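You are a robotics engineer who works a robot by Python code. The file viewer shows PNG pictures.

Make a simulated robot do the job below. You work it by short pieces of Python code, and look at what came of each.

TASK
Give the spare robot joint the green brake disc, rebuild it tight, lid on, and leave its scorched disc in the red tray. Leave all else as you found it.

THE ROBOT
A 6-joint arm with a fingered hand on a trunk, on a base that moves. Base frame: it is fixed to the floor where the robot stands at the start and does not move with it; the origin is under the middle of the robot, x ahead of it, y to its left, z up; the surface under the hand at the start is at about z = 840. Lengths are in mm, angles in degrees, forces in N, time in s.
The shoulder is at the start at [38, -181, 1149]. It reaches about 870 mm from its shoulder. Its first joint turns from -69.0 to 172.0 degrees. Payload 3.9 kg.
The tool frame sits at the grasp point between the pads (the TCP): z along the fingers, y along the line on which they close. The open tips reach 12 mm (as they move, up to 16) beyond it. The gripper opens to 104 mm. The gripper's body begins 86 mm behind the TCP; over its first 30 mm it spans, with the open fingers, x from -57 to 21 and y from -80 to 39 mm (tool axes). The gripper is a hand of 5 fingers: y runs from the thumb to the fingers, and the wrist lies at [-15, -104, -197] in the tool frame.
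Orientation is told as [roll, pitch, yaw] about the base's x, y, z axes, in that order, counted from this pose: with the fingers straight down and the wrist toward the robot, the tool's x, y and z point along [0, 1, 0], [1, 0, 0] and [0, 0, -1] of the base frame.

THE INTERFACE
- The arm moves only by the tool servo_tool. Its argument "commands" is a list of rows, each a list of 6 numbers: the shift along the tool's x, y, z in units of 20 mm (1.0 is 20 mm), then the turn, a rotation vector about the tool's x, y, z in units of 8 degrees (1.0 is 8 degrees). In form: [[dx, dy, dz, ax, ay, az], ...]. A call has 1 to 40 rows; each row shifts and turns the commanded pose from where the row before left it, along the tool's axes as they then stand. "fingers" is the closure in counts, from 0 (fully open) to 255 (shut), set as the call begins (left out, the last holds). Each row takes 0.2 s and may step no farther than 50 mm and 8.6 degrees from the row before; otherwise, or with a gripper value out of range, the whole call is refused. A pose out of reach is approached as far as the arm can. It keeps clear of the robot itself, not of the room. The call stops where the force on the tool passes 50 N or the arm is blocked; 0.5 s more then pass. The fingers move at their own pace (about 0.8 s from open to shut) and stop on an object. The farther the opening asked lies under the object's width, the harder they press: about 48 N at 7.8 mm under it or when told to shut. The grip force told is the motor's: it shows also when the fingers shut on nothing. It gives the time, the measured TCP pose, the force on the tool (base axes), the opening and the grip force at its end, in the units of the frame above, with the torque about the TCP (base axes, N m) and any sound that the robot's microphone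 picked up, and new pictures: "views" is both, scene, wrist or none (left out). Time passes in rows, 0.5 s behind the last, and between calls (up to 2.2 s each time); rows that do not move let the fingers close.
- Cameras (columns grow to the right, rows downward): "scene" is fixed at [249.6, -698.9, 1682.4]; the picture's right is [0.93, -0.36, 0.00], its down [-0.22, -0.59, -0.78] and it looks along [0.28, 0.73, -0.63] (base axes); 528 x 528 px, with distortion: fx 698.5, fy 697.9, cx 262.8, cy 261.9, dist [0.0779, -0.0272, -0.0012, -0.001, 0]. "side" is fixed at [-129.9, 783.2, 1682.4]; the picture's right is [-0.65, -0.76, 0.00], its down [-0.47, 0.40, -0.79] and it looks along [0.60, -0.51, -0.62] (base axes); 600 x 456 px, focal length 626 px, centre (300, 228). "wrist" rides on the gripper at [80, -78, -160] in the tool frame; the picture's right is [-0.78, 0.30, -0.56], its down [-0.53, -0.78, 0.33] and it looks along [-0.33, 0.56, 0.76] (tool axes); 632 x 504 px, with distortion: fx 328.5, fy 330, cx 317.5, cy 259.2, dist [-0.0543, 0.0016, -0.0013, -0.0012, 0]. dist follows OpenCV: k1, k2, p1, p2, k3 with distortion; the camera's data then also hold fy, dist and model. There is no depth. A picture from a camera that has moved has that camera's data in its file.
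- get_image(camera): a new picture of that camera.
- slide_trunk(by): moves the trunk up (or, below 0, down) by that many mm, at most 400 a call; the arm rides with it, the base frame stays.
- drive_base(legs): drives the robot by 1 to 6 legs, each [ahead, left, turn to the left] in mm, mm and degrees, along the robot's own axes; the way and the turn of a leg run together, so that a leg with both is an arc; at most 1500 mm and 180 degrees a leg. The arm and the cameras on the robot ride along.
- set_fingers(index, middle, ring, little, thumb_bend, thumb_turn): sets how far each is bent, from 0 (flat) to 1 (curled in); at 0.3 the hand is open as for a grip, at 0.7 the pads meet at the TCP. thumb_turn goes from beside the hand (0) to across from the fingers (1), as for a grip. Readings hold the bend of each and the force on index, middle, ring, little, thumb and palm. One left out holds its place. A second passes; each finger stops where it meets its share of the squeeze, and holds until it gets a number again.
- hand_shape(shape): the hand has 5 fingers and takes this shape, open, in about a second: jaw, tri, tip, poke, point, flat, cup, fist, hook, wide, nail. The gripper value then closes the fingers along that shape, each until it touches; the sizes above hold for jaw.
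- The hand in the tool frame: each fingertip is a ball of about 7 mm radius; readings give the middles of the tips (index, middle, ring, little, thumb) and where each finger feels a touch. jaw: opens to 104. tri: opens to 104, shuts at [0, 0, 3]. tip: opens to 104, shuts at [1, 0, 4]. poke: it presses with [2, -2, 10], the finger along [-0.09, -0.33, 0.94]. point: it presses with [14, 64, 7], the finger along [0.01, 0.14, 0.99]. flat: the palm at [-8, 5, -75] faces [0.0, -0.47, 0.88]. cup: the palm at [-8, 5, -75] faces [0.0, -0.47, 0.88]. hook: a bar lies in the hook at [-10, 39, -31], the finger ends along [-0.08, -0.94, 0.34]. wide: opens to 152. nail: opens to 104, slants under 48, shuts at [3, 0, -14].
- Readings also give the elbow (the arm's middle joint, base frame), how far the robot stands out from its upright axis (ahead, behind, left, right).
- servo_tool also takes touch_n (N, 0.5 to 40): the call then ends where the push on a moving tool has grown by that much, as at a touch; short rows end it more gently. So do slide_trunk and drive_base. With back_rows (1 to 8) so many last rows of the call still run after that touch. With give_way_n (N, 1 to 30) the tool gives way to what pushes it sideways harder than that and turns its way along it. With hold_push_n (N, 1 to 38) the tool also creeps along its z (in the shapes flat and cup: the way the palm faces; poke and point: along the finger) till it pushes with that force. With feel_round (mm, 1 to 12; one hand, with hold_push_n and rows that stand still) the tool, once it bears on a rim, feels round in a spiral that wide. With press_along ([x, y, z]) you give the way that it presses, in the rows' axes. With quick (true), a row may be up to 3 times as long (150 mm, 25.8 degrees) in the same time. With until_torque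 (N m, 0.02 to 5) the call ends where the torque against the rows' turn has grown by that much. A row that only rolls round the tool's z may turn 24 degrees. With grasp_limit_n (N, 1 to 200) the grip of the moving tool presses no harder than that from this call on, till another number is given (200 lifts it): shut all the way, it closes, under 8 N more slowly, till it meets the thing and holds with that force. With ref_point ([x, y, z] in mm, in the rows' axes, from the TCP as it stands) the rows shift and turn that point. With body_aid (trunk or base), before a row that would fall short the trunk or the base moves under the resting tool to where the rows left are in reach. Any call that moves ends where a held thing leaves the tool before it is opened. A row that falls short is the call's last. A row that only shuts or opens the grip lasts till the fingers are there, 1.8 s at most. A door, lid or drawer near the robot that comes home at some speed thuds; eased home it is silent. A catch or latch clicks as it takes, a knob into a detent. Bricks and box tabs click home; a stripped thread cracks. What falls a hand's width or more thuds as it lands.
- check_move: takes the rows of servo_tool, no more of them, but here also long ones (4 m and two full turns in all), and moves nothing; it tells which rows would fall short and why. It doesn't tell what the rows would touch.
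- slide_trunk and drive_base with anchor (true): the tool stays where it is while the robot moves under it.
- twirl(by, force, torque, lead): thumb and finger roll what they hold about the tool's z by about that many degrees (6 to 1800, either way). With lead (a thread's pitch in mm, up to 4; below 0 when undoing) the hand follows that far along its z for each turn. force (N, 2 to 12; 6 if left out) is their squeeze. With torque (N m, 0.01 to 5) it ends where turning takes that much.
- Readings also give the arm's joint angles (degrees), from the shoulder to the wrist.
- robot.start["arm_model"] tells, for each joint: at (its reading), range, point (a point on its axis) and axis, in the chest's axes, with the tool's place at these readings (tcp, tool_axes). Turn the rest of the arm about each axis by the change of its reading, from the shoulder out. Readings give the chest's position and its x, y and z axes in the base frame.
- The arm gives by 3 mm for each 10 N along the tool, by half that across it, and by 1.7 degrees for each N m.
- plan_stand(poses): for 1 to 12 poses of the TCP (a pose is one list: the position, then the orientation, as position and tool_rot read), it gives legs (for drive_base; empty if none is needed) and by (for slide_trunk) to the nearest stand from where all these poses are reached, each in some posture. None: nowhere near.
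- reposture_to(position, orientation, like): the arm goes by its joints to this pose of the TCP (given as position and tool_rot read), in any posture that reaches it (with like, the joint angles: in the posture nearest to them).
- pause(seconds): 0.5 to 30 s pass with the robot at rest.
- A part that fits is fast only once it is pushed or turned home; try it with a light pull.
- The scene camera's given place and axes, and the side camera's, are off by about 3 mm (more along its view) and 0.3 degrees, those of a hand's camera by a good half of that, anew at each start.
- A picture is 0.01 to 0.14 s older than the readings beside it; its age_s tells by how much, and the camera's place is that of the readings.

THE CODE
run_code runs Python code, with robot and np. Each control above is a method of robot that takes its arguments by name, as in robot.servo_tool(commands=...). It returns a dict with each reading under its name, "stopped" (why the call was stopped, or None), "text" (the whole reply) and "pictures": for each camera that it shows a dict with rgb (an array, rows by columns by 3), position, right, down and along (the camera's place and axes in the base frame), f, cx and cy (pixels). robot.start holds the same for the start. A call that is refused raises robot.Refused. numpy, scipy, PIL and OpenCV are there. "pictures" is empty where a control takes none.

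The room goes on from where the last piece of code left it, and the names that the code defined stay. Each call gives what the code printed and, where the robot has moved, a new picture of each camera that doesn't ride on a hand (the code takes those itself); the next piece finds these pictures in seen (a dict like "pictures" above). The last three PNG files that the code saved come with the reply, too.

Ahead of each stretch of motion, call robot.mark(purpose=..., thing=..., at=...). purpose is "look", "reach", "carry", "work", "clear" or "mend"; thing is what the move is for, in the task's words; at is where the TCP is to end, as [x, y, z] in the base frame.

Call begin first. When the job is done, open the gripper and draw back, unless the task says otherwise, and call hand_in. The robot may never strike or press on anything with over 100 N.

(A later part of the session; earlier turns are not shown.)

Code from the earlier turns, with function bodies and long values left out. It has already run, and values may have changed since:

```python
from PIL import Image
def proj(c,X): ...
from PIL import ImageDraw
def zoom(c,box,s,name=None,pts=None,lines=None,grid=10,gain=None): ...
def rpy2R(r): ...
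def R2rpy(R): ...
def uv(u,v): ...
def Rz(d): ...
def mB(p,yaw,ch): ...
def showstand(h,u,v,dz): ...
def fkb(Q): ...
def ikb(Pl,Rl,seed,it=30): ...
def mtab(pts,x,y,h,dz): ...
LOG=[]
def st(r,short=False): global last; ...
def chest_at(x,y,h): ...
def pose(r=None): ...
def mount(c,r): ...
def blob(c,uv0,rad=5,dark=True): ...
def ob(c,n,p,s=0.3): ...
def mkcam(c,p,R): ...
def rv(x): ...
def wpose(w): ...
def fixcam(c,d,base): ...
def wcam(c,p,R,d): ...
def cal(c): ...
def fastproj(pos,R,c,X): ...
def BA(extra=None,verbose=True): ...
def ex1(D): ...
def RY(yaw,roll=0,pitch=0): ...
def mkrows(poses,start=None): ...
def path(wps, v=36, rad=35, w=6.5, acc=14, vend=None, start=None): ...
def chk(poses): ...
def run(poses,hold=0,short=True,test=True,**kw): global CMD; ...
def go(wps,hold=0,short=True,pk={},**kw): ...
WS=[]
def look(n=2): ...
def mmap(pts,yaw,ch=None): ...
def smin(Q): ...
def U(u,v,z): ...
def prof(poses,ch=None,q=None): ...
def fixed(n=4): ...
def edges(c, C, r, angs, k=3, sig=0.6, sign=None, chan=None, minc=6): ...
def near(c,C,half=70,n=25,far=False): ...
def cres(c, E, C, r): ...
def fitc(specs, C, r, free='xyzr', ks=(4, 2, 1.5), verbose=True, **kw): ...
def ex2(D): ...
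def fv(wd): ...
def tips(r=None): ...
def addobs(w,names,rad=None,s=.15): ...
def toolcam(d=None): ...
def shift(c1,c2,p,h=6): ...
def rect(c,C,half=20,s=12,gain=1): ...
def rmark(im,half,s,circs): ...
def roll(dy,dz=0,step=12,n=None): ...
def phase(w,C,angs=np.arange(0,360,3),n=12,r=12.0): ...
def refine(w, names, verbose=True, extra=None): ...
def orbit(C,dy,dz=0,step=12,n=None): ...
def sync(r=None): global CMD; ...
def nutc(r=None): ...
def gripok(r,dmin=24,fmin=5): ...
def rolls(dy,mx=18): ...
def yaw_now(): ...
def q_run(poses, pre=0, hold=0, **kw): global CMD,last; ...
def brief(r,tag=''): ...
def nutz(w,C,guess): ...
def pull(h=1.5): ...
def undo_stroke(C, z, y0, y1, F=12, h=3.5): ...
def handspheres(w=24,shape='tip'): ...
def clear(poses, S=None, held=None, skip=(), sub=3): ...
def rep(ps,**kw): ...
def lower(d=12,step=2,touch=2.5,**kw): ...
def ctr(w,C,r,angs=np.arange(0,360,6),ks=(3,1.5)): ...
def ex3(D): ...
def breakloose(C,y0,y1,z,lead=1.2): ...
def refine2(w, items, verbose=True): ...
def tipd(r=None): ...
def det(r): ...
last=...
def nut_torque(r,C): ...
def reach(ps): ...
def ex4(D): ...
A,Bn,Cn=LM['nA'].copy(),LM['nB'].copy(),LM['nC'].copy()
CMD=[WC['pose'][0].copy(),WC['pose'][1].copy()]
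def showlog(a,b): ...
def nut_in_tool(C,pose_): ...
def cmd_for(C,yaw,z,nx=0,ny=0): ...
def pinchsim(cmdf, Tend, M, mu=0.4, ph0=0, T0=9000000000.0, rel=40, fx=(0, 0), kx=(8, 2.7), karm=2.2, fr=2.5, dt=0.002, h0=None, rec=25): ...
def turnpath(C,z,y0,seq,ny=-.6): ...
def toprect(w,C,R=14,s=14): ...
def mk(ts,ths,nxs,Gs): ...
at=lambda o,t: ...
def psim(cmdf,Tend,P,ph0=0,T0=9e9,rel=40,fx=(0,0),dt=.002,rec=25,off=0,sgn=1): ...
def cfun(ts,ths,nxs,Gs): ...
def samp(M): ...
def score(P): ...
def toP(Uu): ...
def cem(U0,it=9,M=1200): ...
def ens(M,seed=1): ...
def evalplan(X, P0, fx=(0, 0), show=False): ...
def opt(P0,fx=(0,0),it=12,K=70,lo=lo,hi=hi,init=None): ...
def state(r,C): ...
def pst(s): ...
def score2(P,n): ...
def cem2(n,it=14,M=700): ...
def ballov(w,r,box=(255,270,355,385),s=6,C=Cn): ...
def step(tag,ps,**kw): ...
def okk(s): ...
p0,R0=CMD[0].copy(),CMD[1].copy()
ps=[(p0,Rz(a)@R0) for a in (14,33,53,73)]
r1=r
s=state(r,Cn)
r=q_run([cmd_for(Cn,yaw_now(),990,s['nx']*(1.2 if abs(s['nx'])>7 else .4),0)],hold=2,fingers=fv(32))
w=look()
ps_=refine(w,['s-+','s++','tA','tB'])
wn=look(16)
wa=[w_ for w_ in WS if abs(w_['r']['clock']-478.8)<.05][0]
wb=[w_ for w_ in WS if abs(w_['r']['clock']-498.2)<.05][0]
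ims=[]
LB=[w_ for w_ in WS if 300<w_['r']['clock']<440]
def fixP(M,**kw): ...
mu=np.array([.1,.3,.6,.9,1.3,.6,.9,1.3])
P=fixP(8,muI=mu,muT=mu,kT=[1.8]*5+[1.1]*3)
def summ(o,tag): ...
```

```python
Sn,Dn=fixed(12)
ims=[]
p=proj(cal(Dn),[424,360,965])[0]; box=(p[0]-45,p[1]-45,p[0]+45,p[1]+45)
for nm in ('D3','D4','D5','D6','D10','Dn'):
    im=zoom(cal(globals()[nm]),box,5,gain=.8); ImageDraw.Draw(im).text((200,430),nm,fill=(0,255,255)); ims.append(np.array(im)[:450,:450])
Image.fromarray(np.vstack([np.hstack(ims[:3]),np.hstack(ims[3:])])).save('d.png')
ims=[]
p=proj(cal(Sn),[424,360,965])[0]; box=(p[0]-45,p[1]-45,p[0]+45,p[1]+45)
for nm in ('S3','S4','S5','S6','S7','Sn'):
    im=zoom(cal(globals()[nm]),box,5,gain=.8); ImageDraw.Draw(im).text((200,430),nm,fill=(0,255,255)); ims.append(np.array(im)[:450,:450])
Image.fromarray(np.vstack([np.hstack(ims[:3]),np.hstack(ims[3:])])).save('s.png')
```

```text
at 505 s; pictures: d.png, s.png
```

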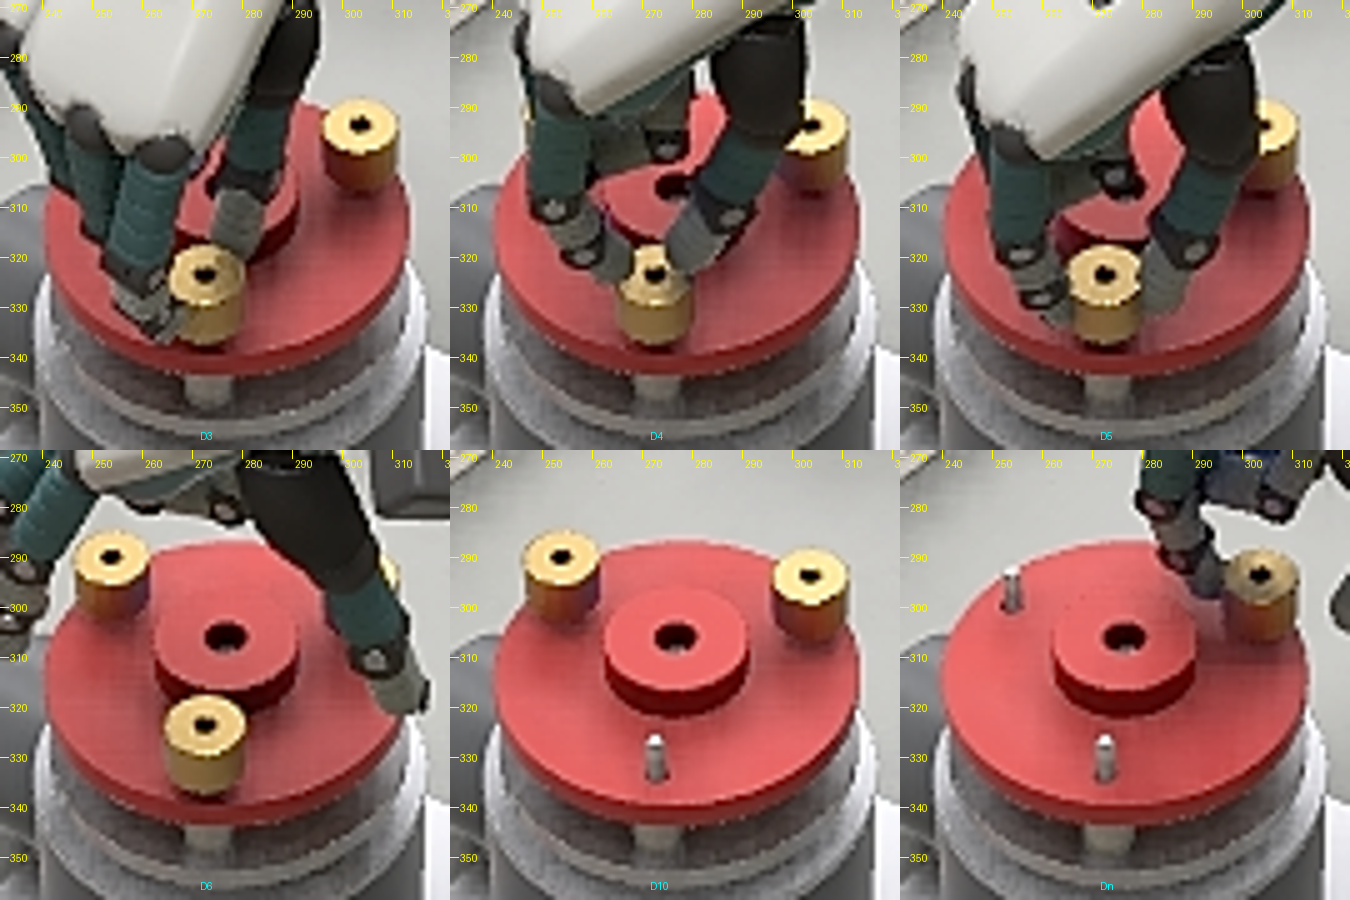

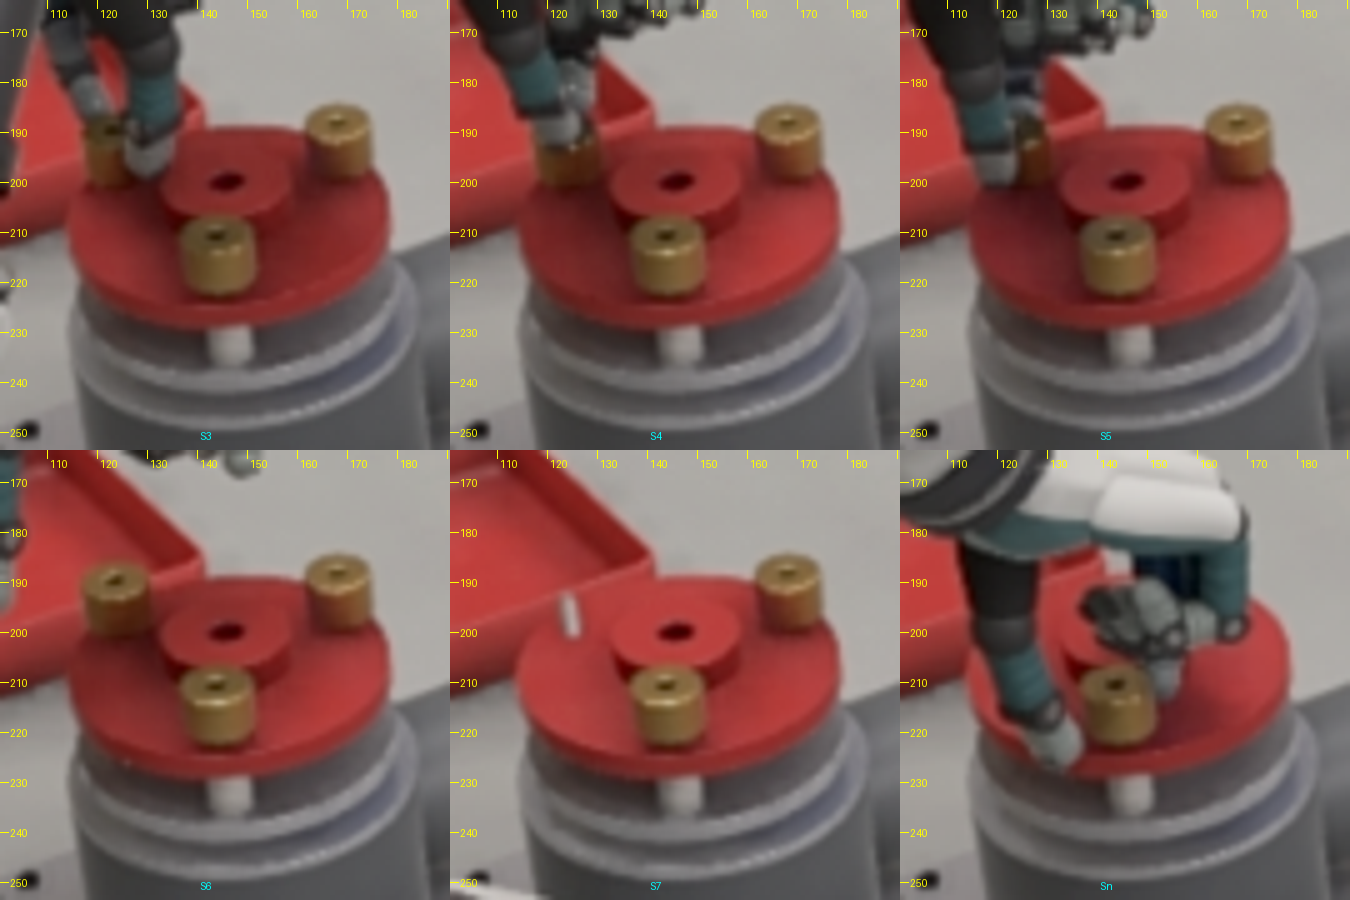

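```python
p=proj(cal(Dn),[392,393,995])[0]; box=(p[0]-30,p[1]-30,p[0]+26,p[1]+22)
a=[np.array(zoom(cal(globals()[nm]),box,12,gain=.8))[:620,:670] for nm in ('D3','D5')]
Image.fromarray(np.hstack(a)).save('d.png')
ims=[]
for i in (11,13,19,37,46,54,57,59):
    w_=WS[i]; im=zoom(cal(w_),(265,255,365,385),3,gain=.6,grid=0); ImageDraw.Draw(im).text((5,5),f"{i} t{w_['r']['clock']} ff{w_['r']['finger forces'][0]}",fill=(0,255,255)); ims.append(np.array(im))
Image.fromarray(np.vstack([np.hstack(ims[:4]),np.hstack(ims[4:])])).save('w.png')
for i in (13,14,17,18,19,20,29,30,32,81,82,91,93,101,103,104,105,106,149,151): print(i,LOG[i]['bend'],LOG[i]['grip_width'],LOG[i]['fingertips'][0])
```

```text
13 [0.54, 0.93, 0.95, 0.96, 0.55, 1.0] 38.7 [0.2, 26.4, 4.0]
14 [0.59, 1.0, 1.0, 1.0, 0.62, 1.0] 24.8 [-0.3, 21.4, 3.6]
17 [0.56, 0.93, 0.95, 0.96, 0.56, 1.0] 33.3 [-0.4, 24.9, 3.8]
18 [0.63, 0.93, 0.95, 0.97, 0.65, 1.0] 8.9 [0.1, 12.9, 5.4]
19 [0.63, 1.0, 1.0, 1.0, 0.65, 0.99] 9.0 [-0.1, 14.9, 5.1]
20 [0.61, 1.0, 1.0, 1.0, 0.65, 0.99] 9.5 [0.4, 16.3, 5.2]
29 [0.62, 0.94, 0.95, 0.97, 0.59, 1.0] 31.1 [1.0, 17.9, 3.8]
30 [0.63, 0.99, 1.0, 1.0, 0.63, 1.0] 15.6 [-0.1, 16.1, 4.2]
32 [0.63, 1.0, 1.0, 1.0, 0.63, 1.0] 17.6 [0.4, 15.9, 4.3]
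81 [0.56, 0.93, 0.95, 0.96, 0.57, 1.0] 33.7 [-0.4, 23.3, 3.6]
82 [0.62, 0.93, 0.95, 0.96, 0.64, 1.0] 12.0 [0.2, 14.9, 5.5]
91 [0.55, 0.93, 0.95, 0.96, 0.54, 1.0] 41.0 [0.1, 27.3, 4.4]
93 [0.51, 0.93, 0.95, 0.96, 0.53, 1.0] 44.5 [0.2, 30.1, 4.3]
101 [0.51, 0.93, 0.95, 0.96, 0.53, 1.0] 44.8 [-1.2, 30.9, 4.2]
103 [0.54, 0.93, 0.95, 0.96, 0.53, 1.0] 40.7 [0.0, 26.9, 4.5]
104 [0.63, 0.95, 0.97, 0.99, 0.62, 1.0] 18.8 [0.7, 15.4, 3.7]
105 [0.64, 0.96, 0.98, 0.99, 0.62, 1.0] 21.0 [0.7, 15.4, 3.7]
106 [0.63, 0.97, 0.99, 0.99, 0.62, 1.0] 15.5 [-0.7, 13.9, 4.5]
149 [0.62, 0.96, 0.98, 0.99, 0.61, 1.0] 21.1 [-0.7, 15.7, 4.2]
151 [0.63, 1.0, 1.0, 1.0, 0.63, 1.0] 17.7 [-0.7, 15.7, 4.2]
at 505 s; pictures: d.png, w.png
```

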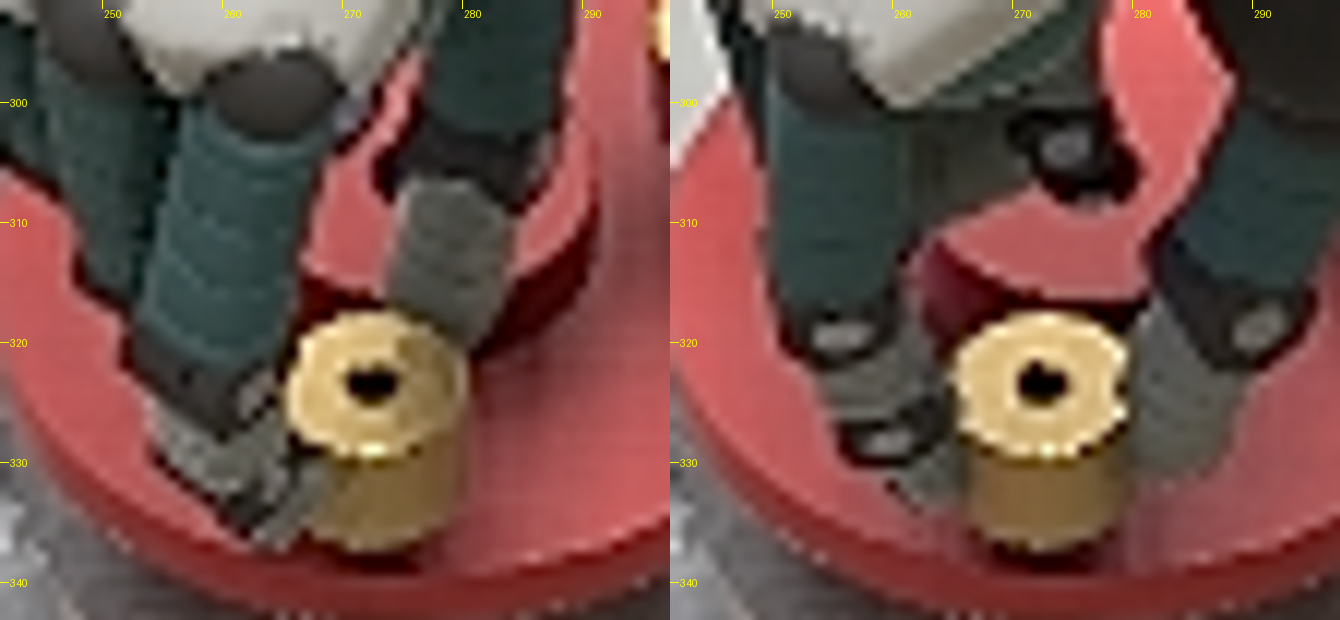

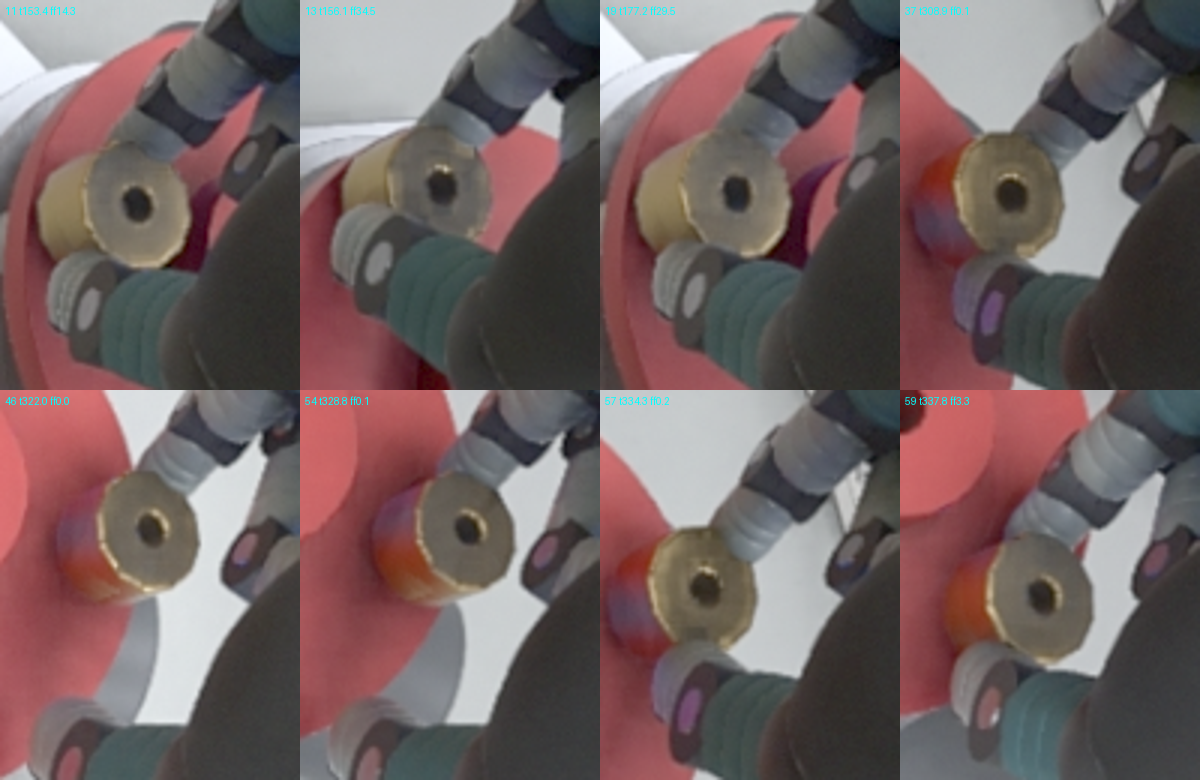

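```python
robot.mark(purpose='mend',thing='third brass nut',at=[411,316,989])
ps_=wn['pose']; sync(); print(CMD[0],ps_[0])
# the command was reset by the stop: count from where the hand stands
pA=np.array([Cn[0],Cn[1],1016.])
ps=path([(CMD[0]+RY(32.6)[:,1]*3+[0,0,14],28),(pA,0),(pA+[0,0,1],-39)],v=20,w=8.3,acc=12,rad=10)
print(len(ps),reach(ps)); r=q_run(ps); brief(r,'up')
r=st(robot.hand_shape(shape='tri'),True)
w=look(); ps_=refine(w,['s-+','s++','tA','tB']); p_,x=ctr(w,Cn,11.8); print(x,nut_in_tool(x[:2],ps_),CMD[0],ps_[0]-CMD[0]); print(r['fingertips'])
```

```text
[406.3 311.7 988.2] [406.2 311.8 988.1]
10 (True, 'every row is in reach')
up t507.6 p[412.5, 315.8, 1018.1] yaw-39.0 F[-0.3, 0.8, -0.5] Mz0.0 ff0.1,0.0 i[ 0.9 23.3  3.6] th[ -0.4 -23.9   3.5] 
t508.5 pos[412.5, 316.0, 1018.2] rot[-0.1, 0.0, -39.0] F[-0.1, -0.7, 0.0] M[0.0, -0.01, 0.01] w92.6 g0.1
   stops so far: 1, the hardest at 61 N
  refine n 2 d [-0.7 -0.3  0.1 -0.   0.   0.1] res 0.8231491514322897 pose [ 411.8  316.1 1017.4] [ -0.1   0.  -38.9]
[411.2 316.4 993.4  12.1] [-0.2 -0.6] [ 411.2  316.1 1017. ] [0.6 0.1 0.4]
[[7.3, 58.0, 2.9], [-9.3, 53.2, 3.9], [-25.0, -6.7, -56.0], [-35.9, -7.4, -62.6], [-0.3, -59.2, 1.6]]
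at 509 s; pictures: scene, side
```

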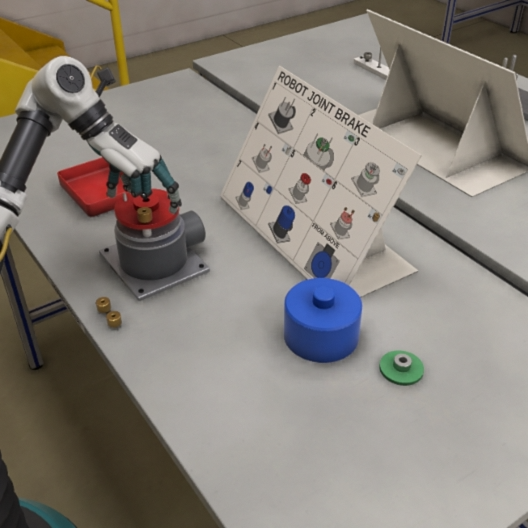

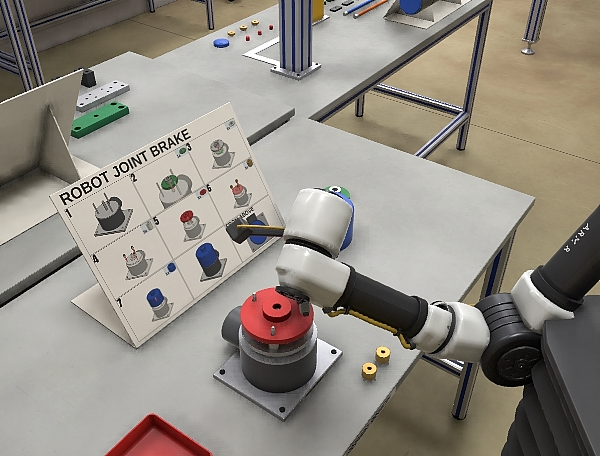

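```python
robot.mark(purpose='reach',thing='third brass nut',at=[411,316,989])
ya=-39.; tg=cmd_for(Cn,ya,989.0,nx=1.6,ny=1.6)
ps=path([(tg[0]+[0,0,18],tg[1]),tg],v=8,acc=5,rad=5)
r=q_run(ps,hold=1,fingers=fv(31),grasp_limit_n=200); brief(r,'down'); print(r['fingertips'])
w=look(); ps_=refine(w,['s-+','s++','tA','tB']); p_,x=ctr(w,Cn,11.8); print(x,nut_in_tool(x[:2],ps_),CMD[0],ps_[0]-CMD[0],phase(w,Cn))
zoom(cal(w),(230,240,400,410),6,'w.png',gain=.7)
```

```text
down t511.0 p[409.6, 315.5, 989.7] yaw-39.0 F[-0.6, -0.2, 1.2] Mz-0.01 ff0.0,0.0 i[ 8.  22.2  3.9] th[ -0.2 -23.4   3.5] 
[[8.0, 22.2, 3.9], [-9.4, 21.4, 4.7], [-25.0, -6.7, -56.0], [-36.0, -8.9, -61.8], [-0.2, -23.4, 3.5]]
  refine n 2 d [-1.   0.1 -0.1 -0.   0.   0.1] res 0.4621800151153366 pose [409.2 316.2 989.6] [ -0.1   0.  -38.9]
[411.3 316.1 993.4  12.1] [1.3 1.7] [408.9 315.8 989. ] [0.2 0.4 0.6] (np.float64(14.9), np.float64(0.17), np.int64(117))
at 511 s; pictures: scene, side, w.png
```

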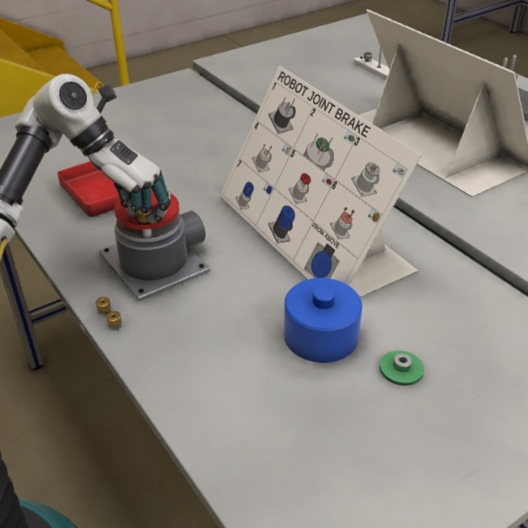

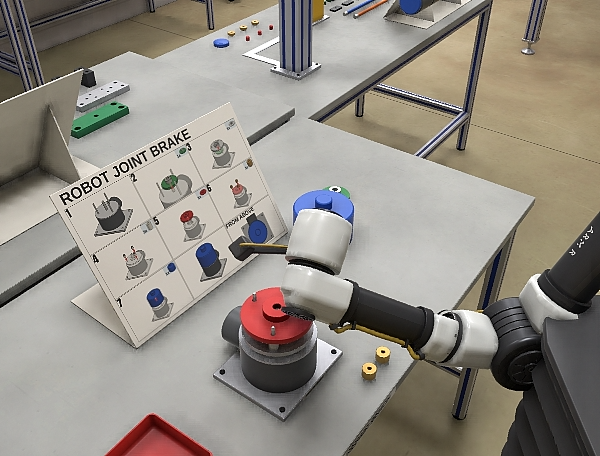

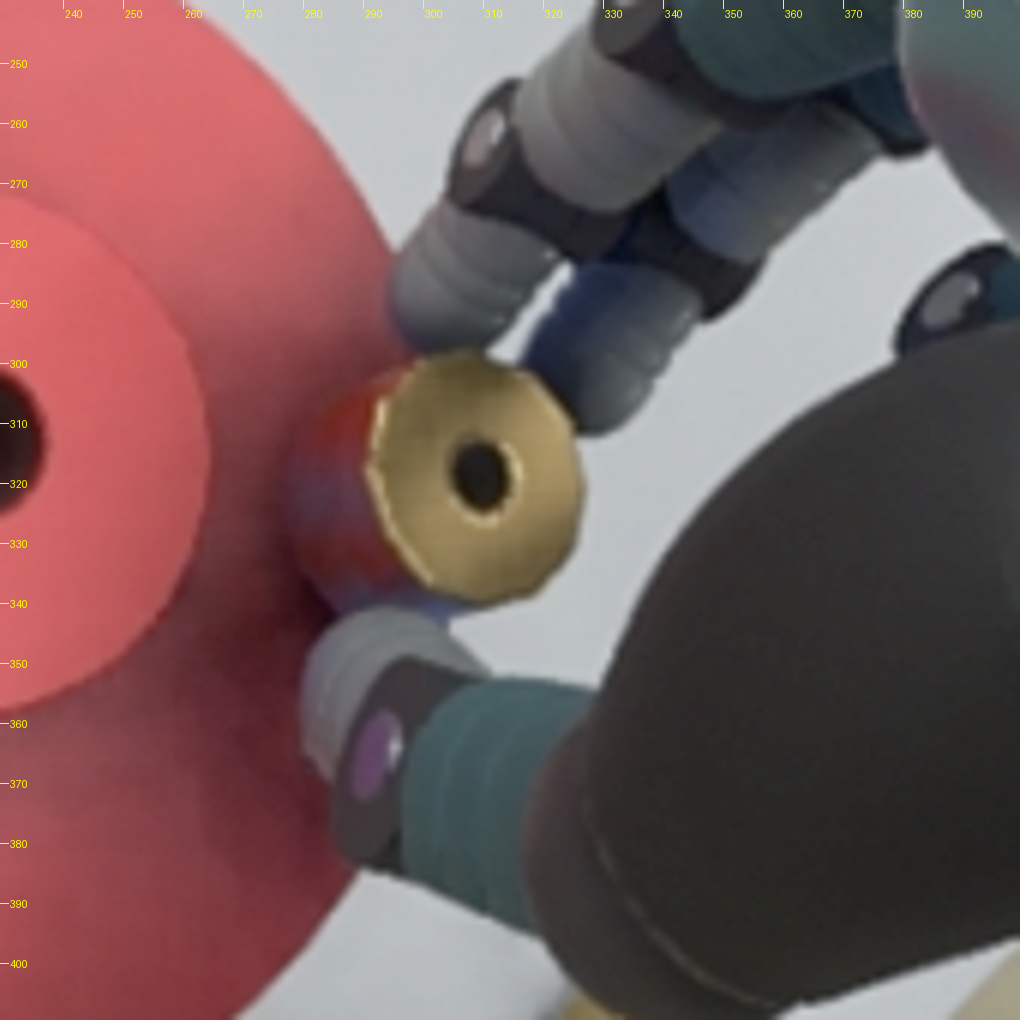

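```python
robot.mark(purpose='work',thing='third brass nut',at=[411,316,989])
EXP=[]; zt=989.3
def okt(s): return abs(s['nx'])<7 and abs(s['xT'])<12.5 and s['yT']<-8 and np.hypot(s['Fx'],s['Fy'])<28 and abs(s['z']-zt)<4.5
s=step('grip',[],pre=3,fingers=fv(10),grasp_limit_n=38,views='wrist')
for a,nx in ((0,1.6),(16.8,1.0),(33.6,-1.5)):
    if not okt(s) or last['stopped']: break
    s=step('turn',[cmd_for(Cn,ya+a+8.4,zt,nx,1.6),cmd_for(Cn,ya+a+16.8,zt,nx,1.6)],views='wrist')
stp=last['stopped']
r=q_run([],pre=2,fingers=fv(29))
for r_,s,tag in EXP: print(tag,r_['finger forces'],r_['fingertips'][1],r_['moment'],end=' '); pst(s)
brief(r,'open'); print(r['ft_force'])
def asw(r_):
    w_=dict(r_['pictures']['wrist']); w_['kind']='wrist'; w_['r']=r_; w_['cmd']=(np.array(r_['position']),rpy2R(r_['tool_rot'])); return w_
ims=[]
for r_,_,_ in EXP:
    w_=asw(r_); print(phase(w_,Cn),end=' '); ims.append(np.array(zoom(cal(w_),(260,260,370,385),3,gain=.6,grid=0)))
Image.fromarray(np.hstack(ims)).save('e.png')
w=look(); ps_=refine(w,['s-+','s++','tA','tB']); print('nut in tool',nut_in_tool(Cn,ps_),phase(w,Cn))
```

```text
grip [26.9, 18.1, 0.1, 0.0, 30.2, 0.1] [-9.8, 15.0, 3.1] [0.05, 0.0, 0.21] t=512.4 yaw=-38.7 T=0.20 nx=-2.8 ny=0.7 xT=-1.5 yT=-16.0 xI=2.6 yI=14.9 Fx=8.7 Fy=2.0 Fz=-0.4 g=29.3 fI=26.9 fT=30.2 z=988.2 turn=1.00
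turn [11.1, 7.3, 0.0, 0.1, 20.8, 0.0] [-10.1, 13.9, 3.3] [0.0, -0.03, -0.22] t=513.3 yaw=-22.7 T=-0.22 nx=-0.2 ny=-0.8 xT=6.0 yT=-15.5 xI=9.0 yI=14.8 Fx=3.4 Fy=-0.9 Fz=-0.6 g=23.2 fI=11.1 fT=20.8 z=989.0 turn=0.99
turn [15.6, 17.4, 0.0, 0.0, 22.4, 0.1] [-10.3, 13.0, 2.6] [-0.01, -0.08, -0.2] t=514.3 yaw=-6.0 T=-0.21 nx=1.8 ny=1.2 xT=0.3 yT=-13.5 xI=9.5 yI=15.5 Fx=1.7 Fy=-4.2 Fz=-0.5 g=23.1 fI=15.6 fT=22.4 z=989.2 turn=1.00
turn [11.4, 6.2, 0.1, 0.0, 11.1, 0.0] [-8.8, 9.1, 1.5] [0.11, -0.02, -0.12] t=515.2 yaw=10.8 T=-0.11 nx=5.1 ny=-1.4 xT=-13.0 yT=-1.9 xI=11.4 yI=13.1 Fx=-7.9 Fy=4.9 Fz=-0.7 g=18.2 fI=11.4 fT=11.1 z=990.2 turn=1.00
open t517.1 p[411.8, 313.8, 988.2] yaw10.9 F[2.17, -2.26, 0.05] Mz0.02 ff0.0,0.0 i[ 8.8 21.5  4.5] th[  0.1 -23.    2.9] 
[0.5, 0.5, -0.4]
(np.float64(2.5), np.float64(0.18), np.int64(74)) (np.float64(15.7), np.float64(0.18), np.int64(104)) (np.float64(18.9), np.float64(0.11), np.int64(117)) (np.float64(18.8), np.float64(0.15), np.int64(104))   refine n 2 d [ 0.1  0.3  0.3  0.  -0.   0.2] res 3.599332083629747 pose [411.4 314.2 989. ] [-0.4  0.  11.1]
nut in tool [1.9 0.1] (np.float64(17.7), np.float64(0.14), np.int64(112))
at 517 s; pictures: scene, side, e.png
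```

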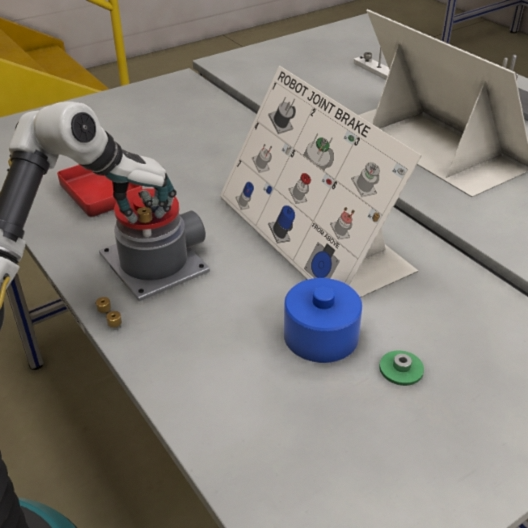

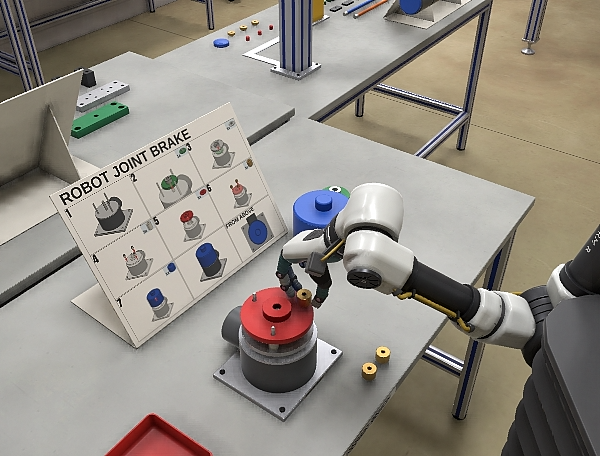

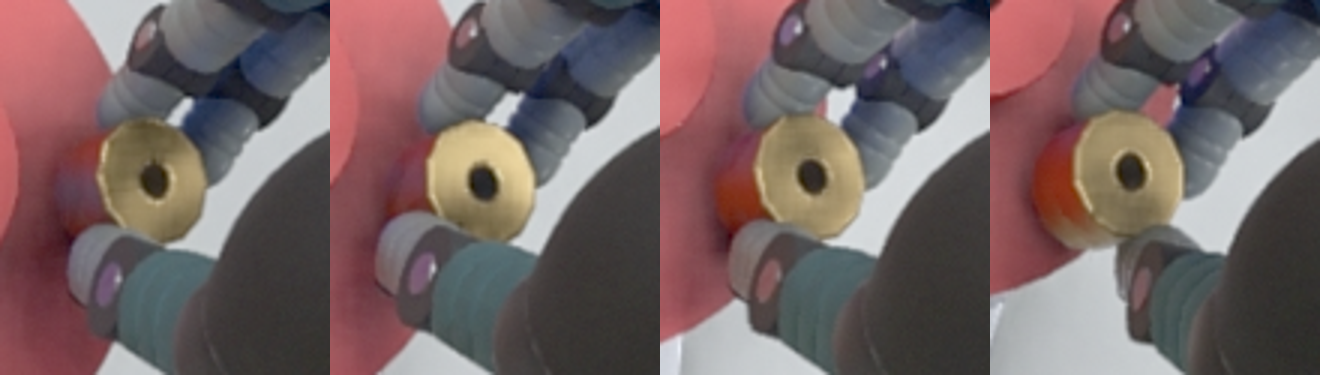

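```python
for r_,s,tag in EXP: print(r_['bend'],r_['grip_width'],r_.get('touch'),r_['pictures']['wrist'].get('age_s'))
tg=cmd_for(Cn,ya,989.3,nx=.3,ny=1.2)
sv=list(CMD); first=[(tg[0],CMD[1])]; CMD[0]=tg[0]; ps=rolls(ya-yaw_now()); CMD[0]=sv[0]
r=q_run(first+ps,hold=1); brief(r,'back'); print(r['fingertips'])
w=look(6); ps_=refine(w,['s-+','s++','tA','tB']); p_,x=ctr(w,Cn,11.8); print(x,nut_in_tool(x[:2],ps_),CMD[0],ps_[0]-CMD[0],phase(w,Cn))
```

```text
[0.63, 0.65, 0.98, 1.0, 0.63, 1.0] 14.7 [[0.9, 13.1, 4.0], [-7.5, 10.9, 3.2], None, None, [-2.3, -11.3, 3.0]] 0.112
[0.63, 0.66, 1.0, 1.0, 0.64, 0.99] 14.0 [[7.6, 11.6, 4.6], [-6.6, 10.7, 2.7], None, None, [1.7, -11.5, 2.8]] 0.126
[0.63, 0.66, 1.0, 1.0, 0.64, 1.0] 13.4 [[7.3, 11.9, 6.1], [-5.4, 11.3, 7.1], None, None, [-0.3, -9.6, 1.8]] 0.106
[0.64, 0.7, 1.0, 1.0, 0.66, 1.0] 12.1 [[9.4, 10.4, 4.8], [-5.8, 5.9, 2.5], None, None, [-7.8, 0.4, -3.3]] 0.12
back t518.7 p[412.0, 315.3, 989.3] yaw-39.0 F[0.2, -0.6, 0.9] Mz0.01 ff0.0,0.1 i[ 8.8 21.5  4.5] th[  0.1 -23.    2.9] 
[[8.8, 21.5, 4.5], [-9.2, 22.2, 3.6], [-25.0, -7.7, -54.4], [-37.2, -7.9, -62.3], [0.1, -23.0, 2.9]]
  refine n 2 d [-0.3  0.6 -0.   0.   0.   0. ] res 0.3233651918440117 pose [411.6 316.8 988.9] [  0.2  -0.  -39. ]
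[411.3 316.2 993.4  12. ] [-0.7  0.1] [410.1 316.6 989.3] [ 1.6  0.2 -0.4] (np.float64(17.4), np.float64(0.1), np.int64(114))
at 519 s; pictures: scene, side
```

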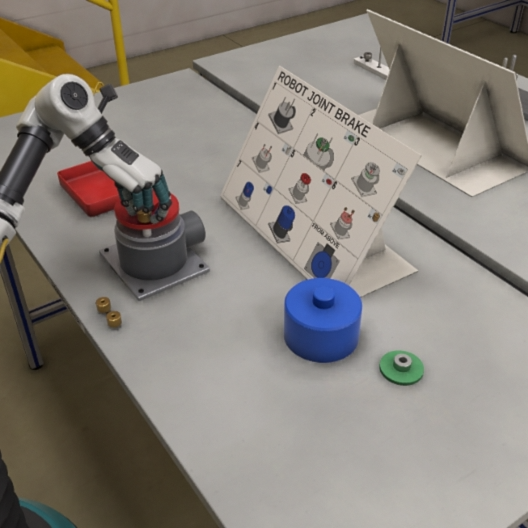

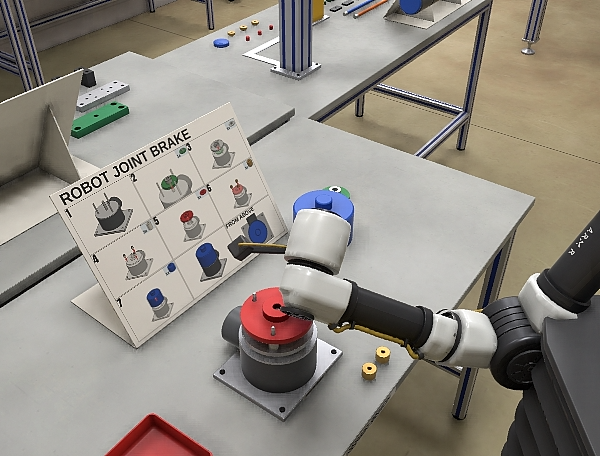

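```python
robot.mark(purpose='work',thing='third brass nut',at=[400,315,989])
EXP=[]; zt=989.0
def okv(s): return abs(s['nx'])<11 and abs(s['z']-zt)<5 and np.hypot(s['Fx'],s['Fy'])<44 and not last['stopped']
s=step('press',[cmd_for(Cn,ya,zt,0,8),cmd_for(Cn,ya,zt,0,14),cmd_for(Cn,ya,zt,-1,20)],views='wrist')
yy=ya; Tm=0
for a in (-5,-9,-12,-13,-13):
    if not okv(s): break
    if Tm>.2 and -s['T']<.08: break
    yy+=8.4
    if s['nx']<-4: a=max(a,EXP[-1][1].get('a',0))
    s=step('roll',[cmd_for(Cn,yy,zt,a,20.5)],views='wrist'); s['a']=a; Tm=max(Tm,-s['T'])
if last['stopped']: print('stopped',last['stopped'])
else:
    r=q_run([cmd_for(Cn,yy,zt,s['nx']*.7,10),cmd_for(Cn,yy,zt,0.3,1.5)],hold=1); brief(r,'off')
for r_,s,tag in EXP: print(tag,r_['finger forces'][:2],r_['fingertips'][1],r_['moment'],end=' '); pst(s)
ims=[]
for r_,_,_ in EXP:
    w_=asw(r_); print(phase(w_,Cn),end=' '); ims.append(np.array(zoom(cal(w_),(275,255,351,345),3,gain=.6,grid=0)))
Image.fromarray(np.hstack(ims)).save('e.png')
w=look(); ps_=refine(w,['s-+','s++','tA','tB']); print('nut in tool',nut_in_tool(Cn,ps_),phase(w,Cn))
```

```text
off t524.7 p[404.1, 324.6, 995.5] yaw3.3 F[-15.9, 16.7, 12.2] Mz0.02 ff0.0,0.1 i[ 8.5 21.1  3.8] th[  0.1 -23.    2.9] 
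press [4.3, 8.0] [-7.7, 28.7, 6.3] [-0.06, -0.05, -0.05] t=519.7 yaw=-38.9 T=-0.03 nx=-1.4 ny=13.7 xT=0.1 yT=-23.0 xI=9.6 yI=27.4 Fx=-2.4 Fy=12.5 Fz=2.1 g=0.0 fI=4.3 fT=0.0 z=992.0 turn=1.00
roll [7.2, 13.4] [-8.5, 26.1, 5.0] [-0.09, -0.07, -0.19] t=520.5 yaw=-31.3 T=-0.11 nx=-1.1 ny=10.6 xT=0.1 yT=-23.0 xI=8.9 yI=24.9 Fx=-9.5 Fy=19.1 Fz=-0.3 g=0.0 fI=7.2 fT=0.0 z=991.5 turn=1.00 a=-5.0
roll [7.6, 22.3] [-9.5, 25.0, 4.7] [-0.05, -0.03, -0.16] t=521.2 yaw=-23.0 T=-0.12 nx=-3.7 ny=10.3 xT=0.1 yT=-23.0 xI=9.1 yI=20.2 Fx=-12.2 Fy=22.3 Fz=-1.1 g=0.0 fI=7.6 fT=0.0 z=990.9 turn=1.00 a=-9.0
roll [9.0, 29.5] [-9.5, 25.7, 4.5] [-0.06, -0.04, -0.36] t=522.0 yaw=-14.6 T=-0.28 nx=-3.7 ny=9.7 xT=0.1 yT=-23.0 xI=7.6 yI=19.7 Fx=-18.2 Fy=25.4 Fz=-2.7 g=0.0 fI=9.0 fT=0.0 z=990.4 turn=1.00 a=-12.0
roll [2.4, 25.7] [-6.4, 26.3, 4.6] [-0.11, -0.07, 0.01] t=522.7 yaw=-5.9 T=-0.17 nx=-7.9 ny=10.1 xT=0.1 yT=-23.0 xI=7.7 yI=17.6 Fx=-4.0 Fy=28.0 Fz=-1.9 g=0.1 fI=2.4 fT=0.0 z=990.8 turn=1.00 a=-13.0
roll [0.1, 6.8] [-8.9, 8.3, -1.7] [0.01, 0.01, -0.06] t=523.5 yaw=3.2 T=0.03 nx=-14.8 ny=22.0 xT=0.1 yT=-23.0 xI=8.5 yI=21.1 Fx=0.2 Fy=-6.1 Fz=6.1 g=0.1 fI=0.1 fT=0.1 z=993.1 turn=1.00 a=-13.0
(np.float64(18.5), np.float64(0.14), np.int64(115)) (np.float64(18.7), np.float64(0.18), np.int64(112)) (np.float64(16.5), np.float64(0.08), np.int64(108)) (np.float64(16.9), np.float64(0.11), np.int64(112)) (np.float64(14.8), np.float64(0.14), np.int64(110)) (np.float64(14.1), np.float64(0.12), np.int64(55))   refine n 2 d [ 0.5 -0.2  0.2 -0.  -0.   0. ] res 0.59190902063321 pose [404.2 324.4 995.9] [ 0.7 -0.2  3.4]
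nut in tool [-8.7  6.5] (np.float64(4.1), np.float64(0.06), np.int64(91))
at 525 s; pictures: scene, side, e.png
```

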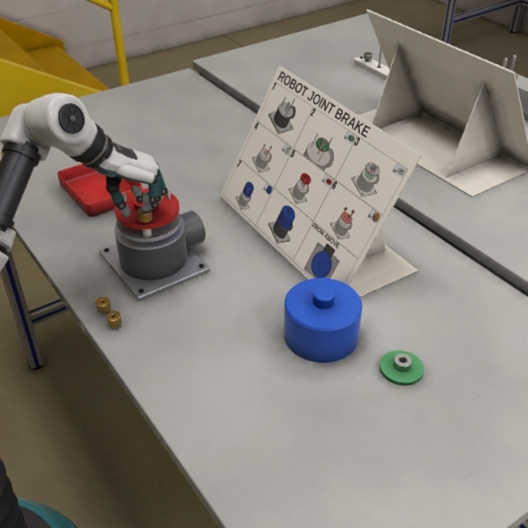

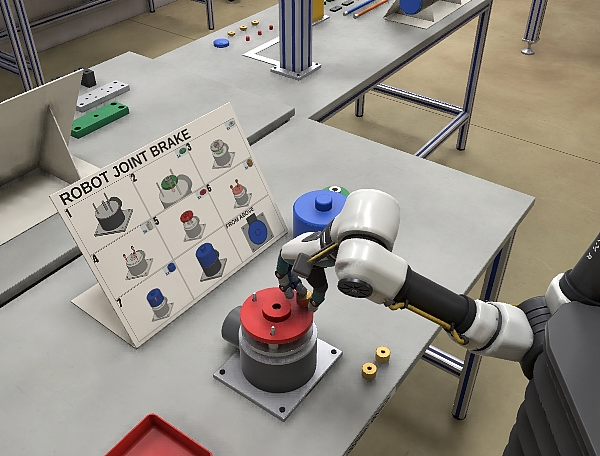

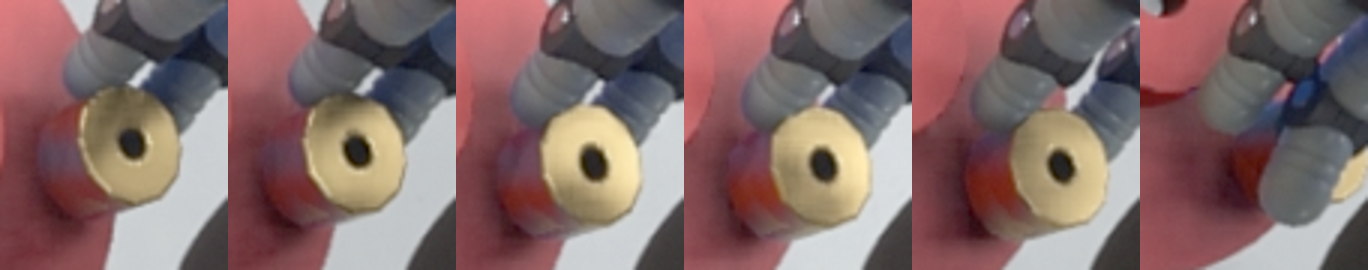

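```python
print(last['text']); print(CMD[0],R2rpy(CMD[1]))
zoom(cal(w),(230,240,400,410),6,'w.png',gain=.7,pts=tips()[[0,1,4]])
Sn,Dn=fixed(6)
p=proj(cal(Sn),[411,316,1000])[0]; a=zoom(cal(Sn),(p[0]-35,p[1]-35,p[0]+35,p[1]+35),9,gain=.7)
p=proj(cal(Dn),[411,316,1000])[0]; b=zoom(cal(Dn),(p[0]-35,p[1]-35,p[0]+35,p[1]+35),9,gain=.7)
Image.fromarray(np.hstack([np.array(a)[:630,:630],np.array(b)[:630,:630]])).save('a.png')
```

```text
clock: 524.7
position: [404.1, 324.6, 995.5]
tool_rot: [0.7, -0.1, 3.3]
ft_force: [-15.9, 16.7, 12.2]
moment: [-0.02, -0.08, 0.02]
grip_width: 27.3
grip_force: 0.0
shape: tri
bend: [0.59, 0.71, 0.95, 0.96, 0.58, 1.0]
finger forces: [0.0, 38.0, 0.1, 0.0, 0.1, 0.0]
fingertips: [[8.5, 21.1, 3.8], [-8.9, 9.0, -2.1], [-25.0, -7.7, -54.4], [-35.6, -8.3, -61.9], [0.1, -23.0, 2.9]]
touch: [-, [-10.4, 9.3, 3.9], -, -, -]
joint angles: [9.4, -1.3, 0.0, 114.1, -27.1, -95.0, 37.9]
elbow: [96.7, 137.6, 1026.8]
joints allow a turn about the tool's z of: [50.0, -140.0]
trunk travel left (down, up): [-452.0, 5.0]
robot x, y, heading: [-91.8, 176.4, 50.5]
stands out: [478.0, 309.0, 286.0, 353.0]
chest position: [-118.8, 157.0, 1349.4]
chest axes: [[0.6355, 0.7721, 0.0001], [-0.7721, 0.6355, -0.0032], [-0.0025, 0.002, 1.0]]
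stops so far: 1, the hardest at 61 N
[409.7 315.7 989. ] [0. 0. 3.]
at 525 s; pictures: w.png, a.png
```

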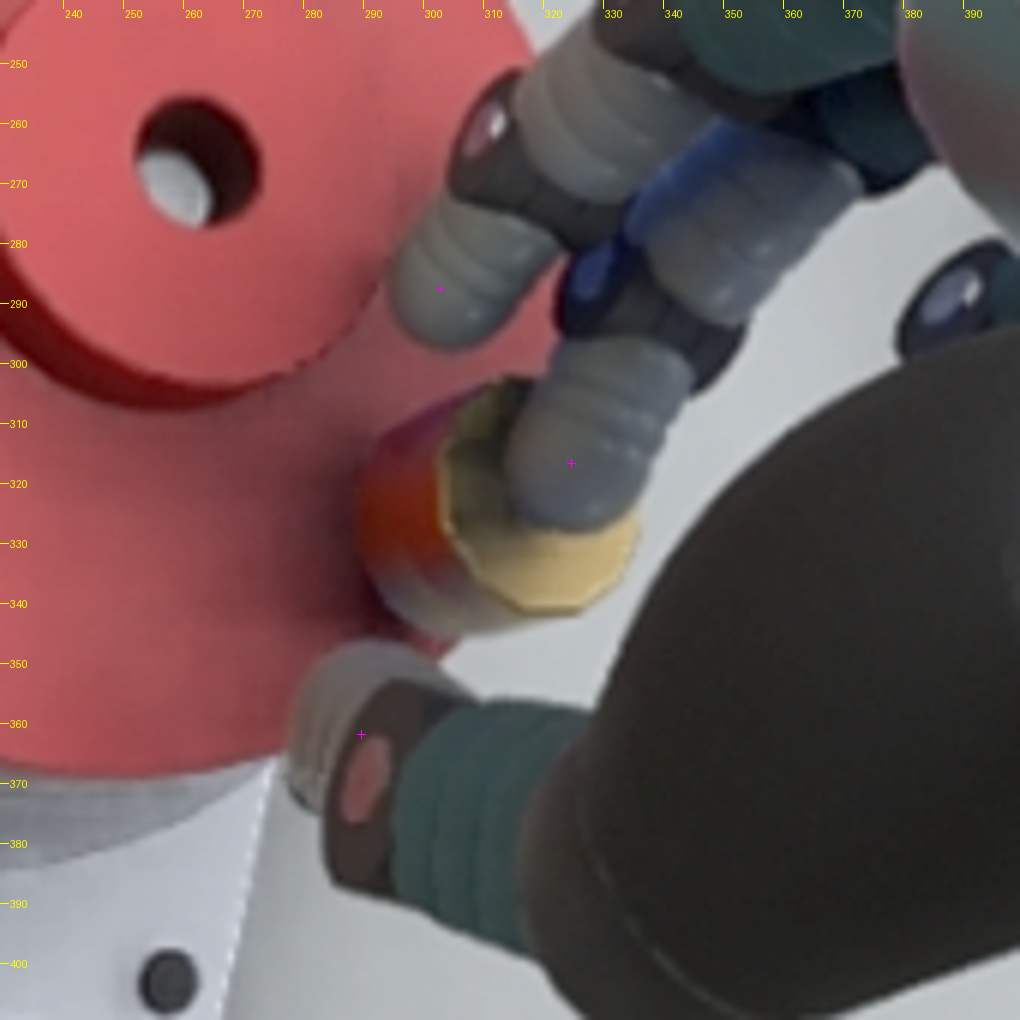

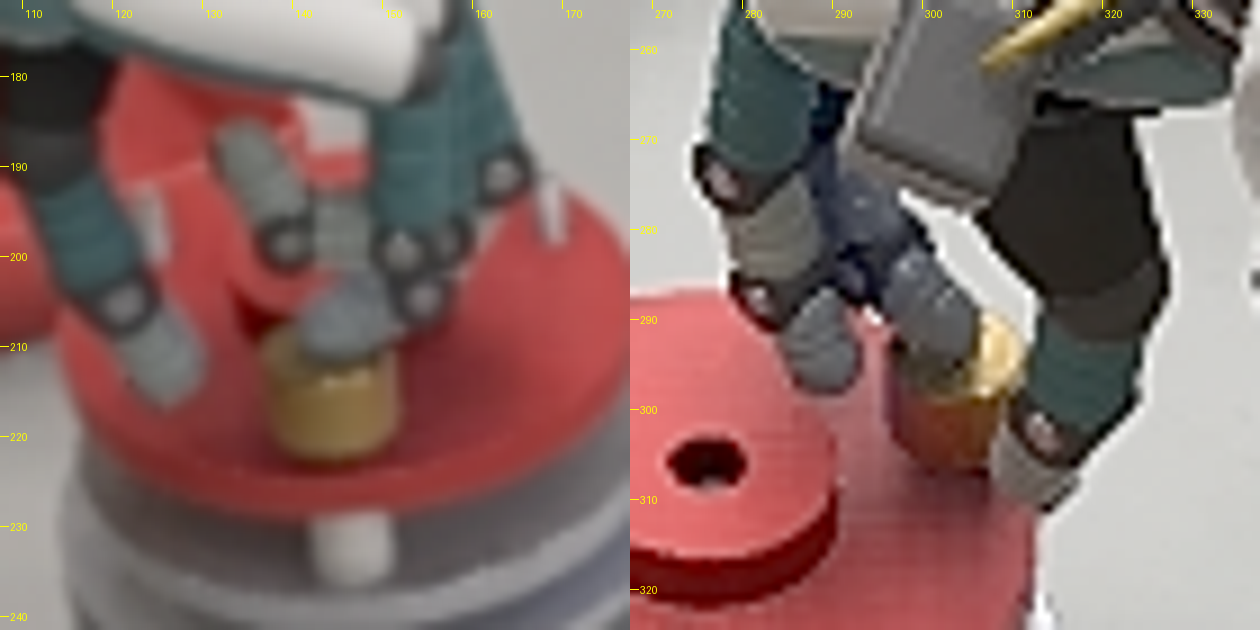

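```python
robot.mark(purpose='mend',thing='third brass nut',at=[408,319,1017])
R0=CMD[1]
r=q_run([(np.array([405.5,322.5,998.]),R0),(np.array([405.5,322.5,1008.]),R0),(np.array([408,319,1016.]),R0),(np.array([411.2,316.1,1017.]),R0)],hold=2); brief(r,'up'); print(r['ft_force'],r['fingertips'],r['bend'])
w=look(6); ps_=refine(w,['s-+','s++','tA','tB']); p_,x=ctr(w,Cn,11.8); print(x,phase(w,Cn))
zoom(cal(w),(230,240,400,410),6,'w.png',gain=.7)
```

```text
up t526.3 p[397.2, 323.5, 1002.5] yaw3.7 F[-31.1, 13.99, -21.05] Mz0.0 ff0.1,0.1 i[ 8.5 21.1  3.8] th[  0.1 -23.    2.9] 
[-29.6, 13.8, -22.3] [[8.5, 21.1, 3.8], [-9.2, 17.1, 4.2], [-25.0, -7.7, -54.4], [-35.6, -8.3, -61.9], [0.1, -23.0, 2.9]] [0.59, 0.62, 0.95, 0.96, 0.58, 1.0]
  refine n 2 d [-0.7  0.1  0.5  0.   0.   0. ] res 1.2478582791673887 pose [ 396.4  324.1 1002.8] [0.5 3.  3.7]
[411.  316.3 993.4  12. ] (np.float64(22.1), np.float64(0.11), np.int64(82))
at 526 s; pictures: scene, side, w.png
```

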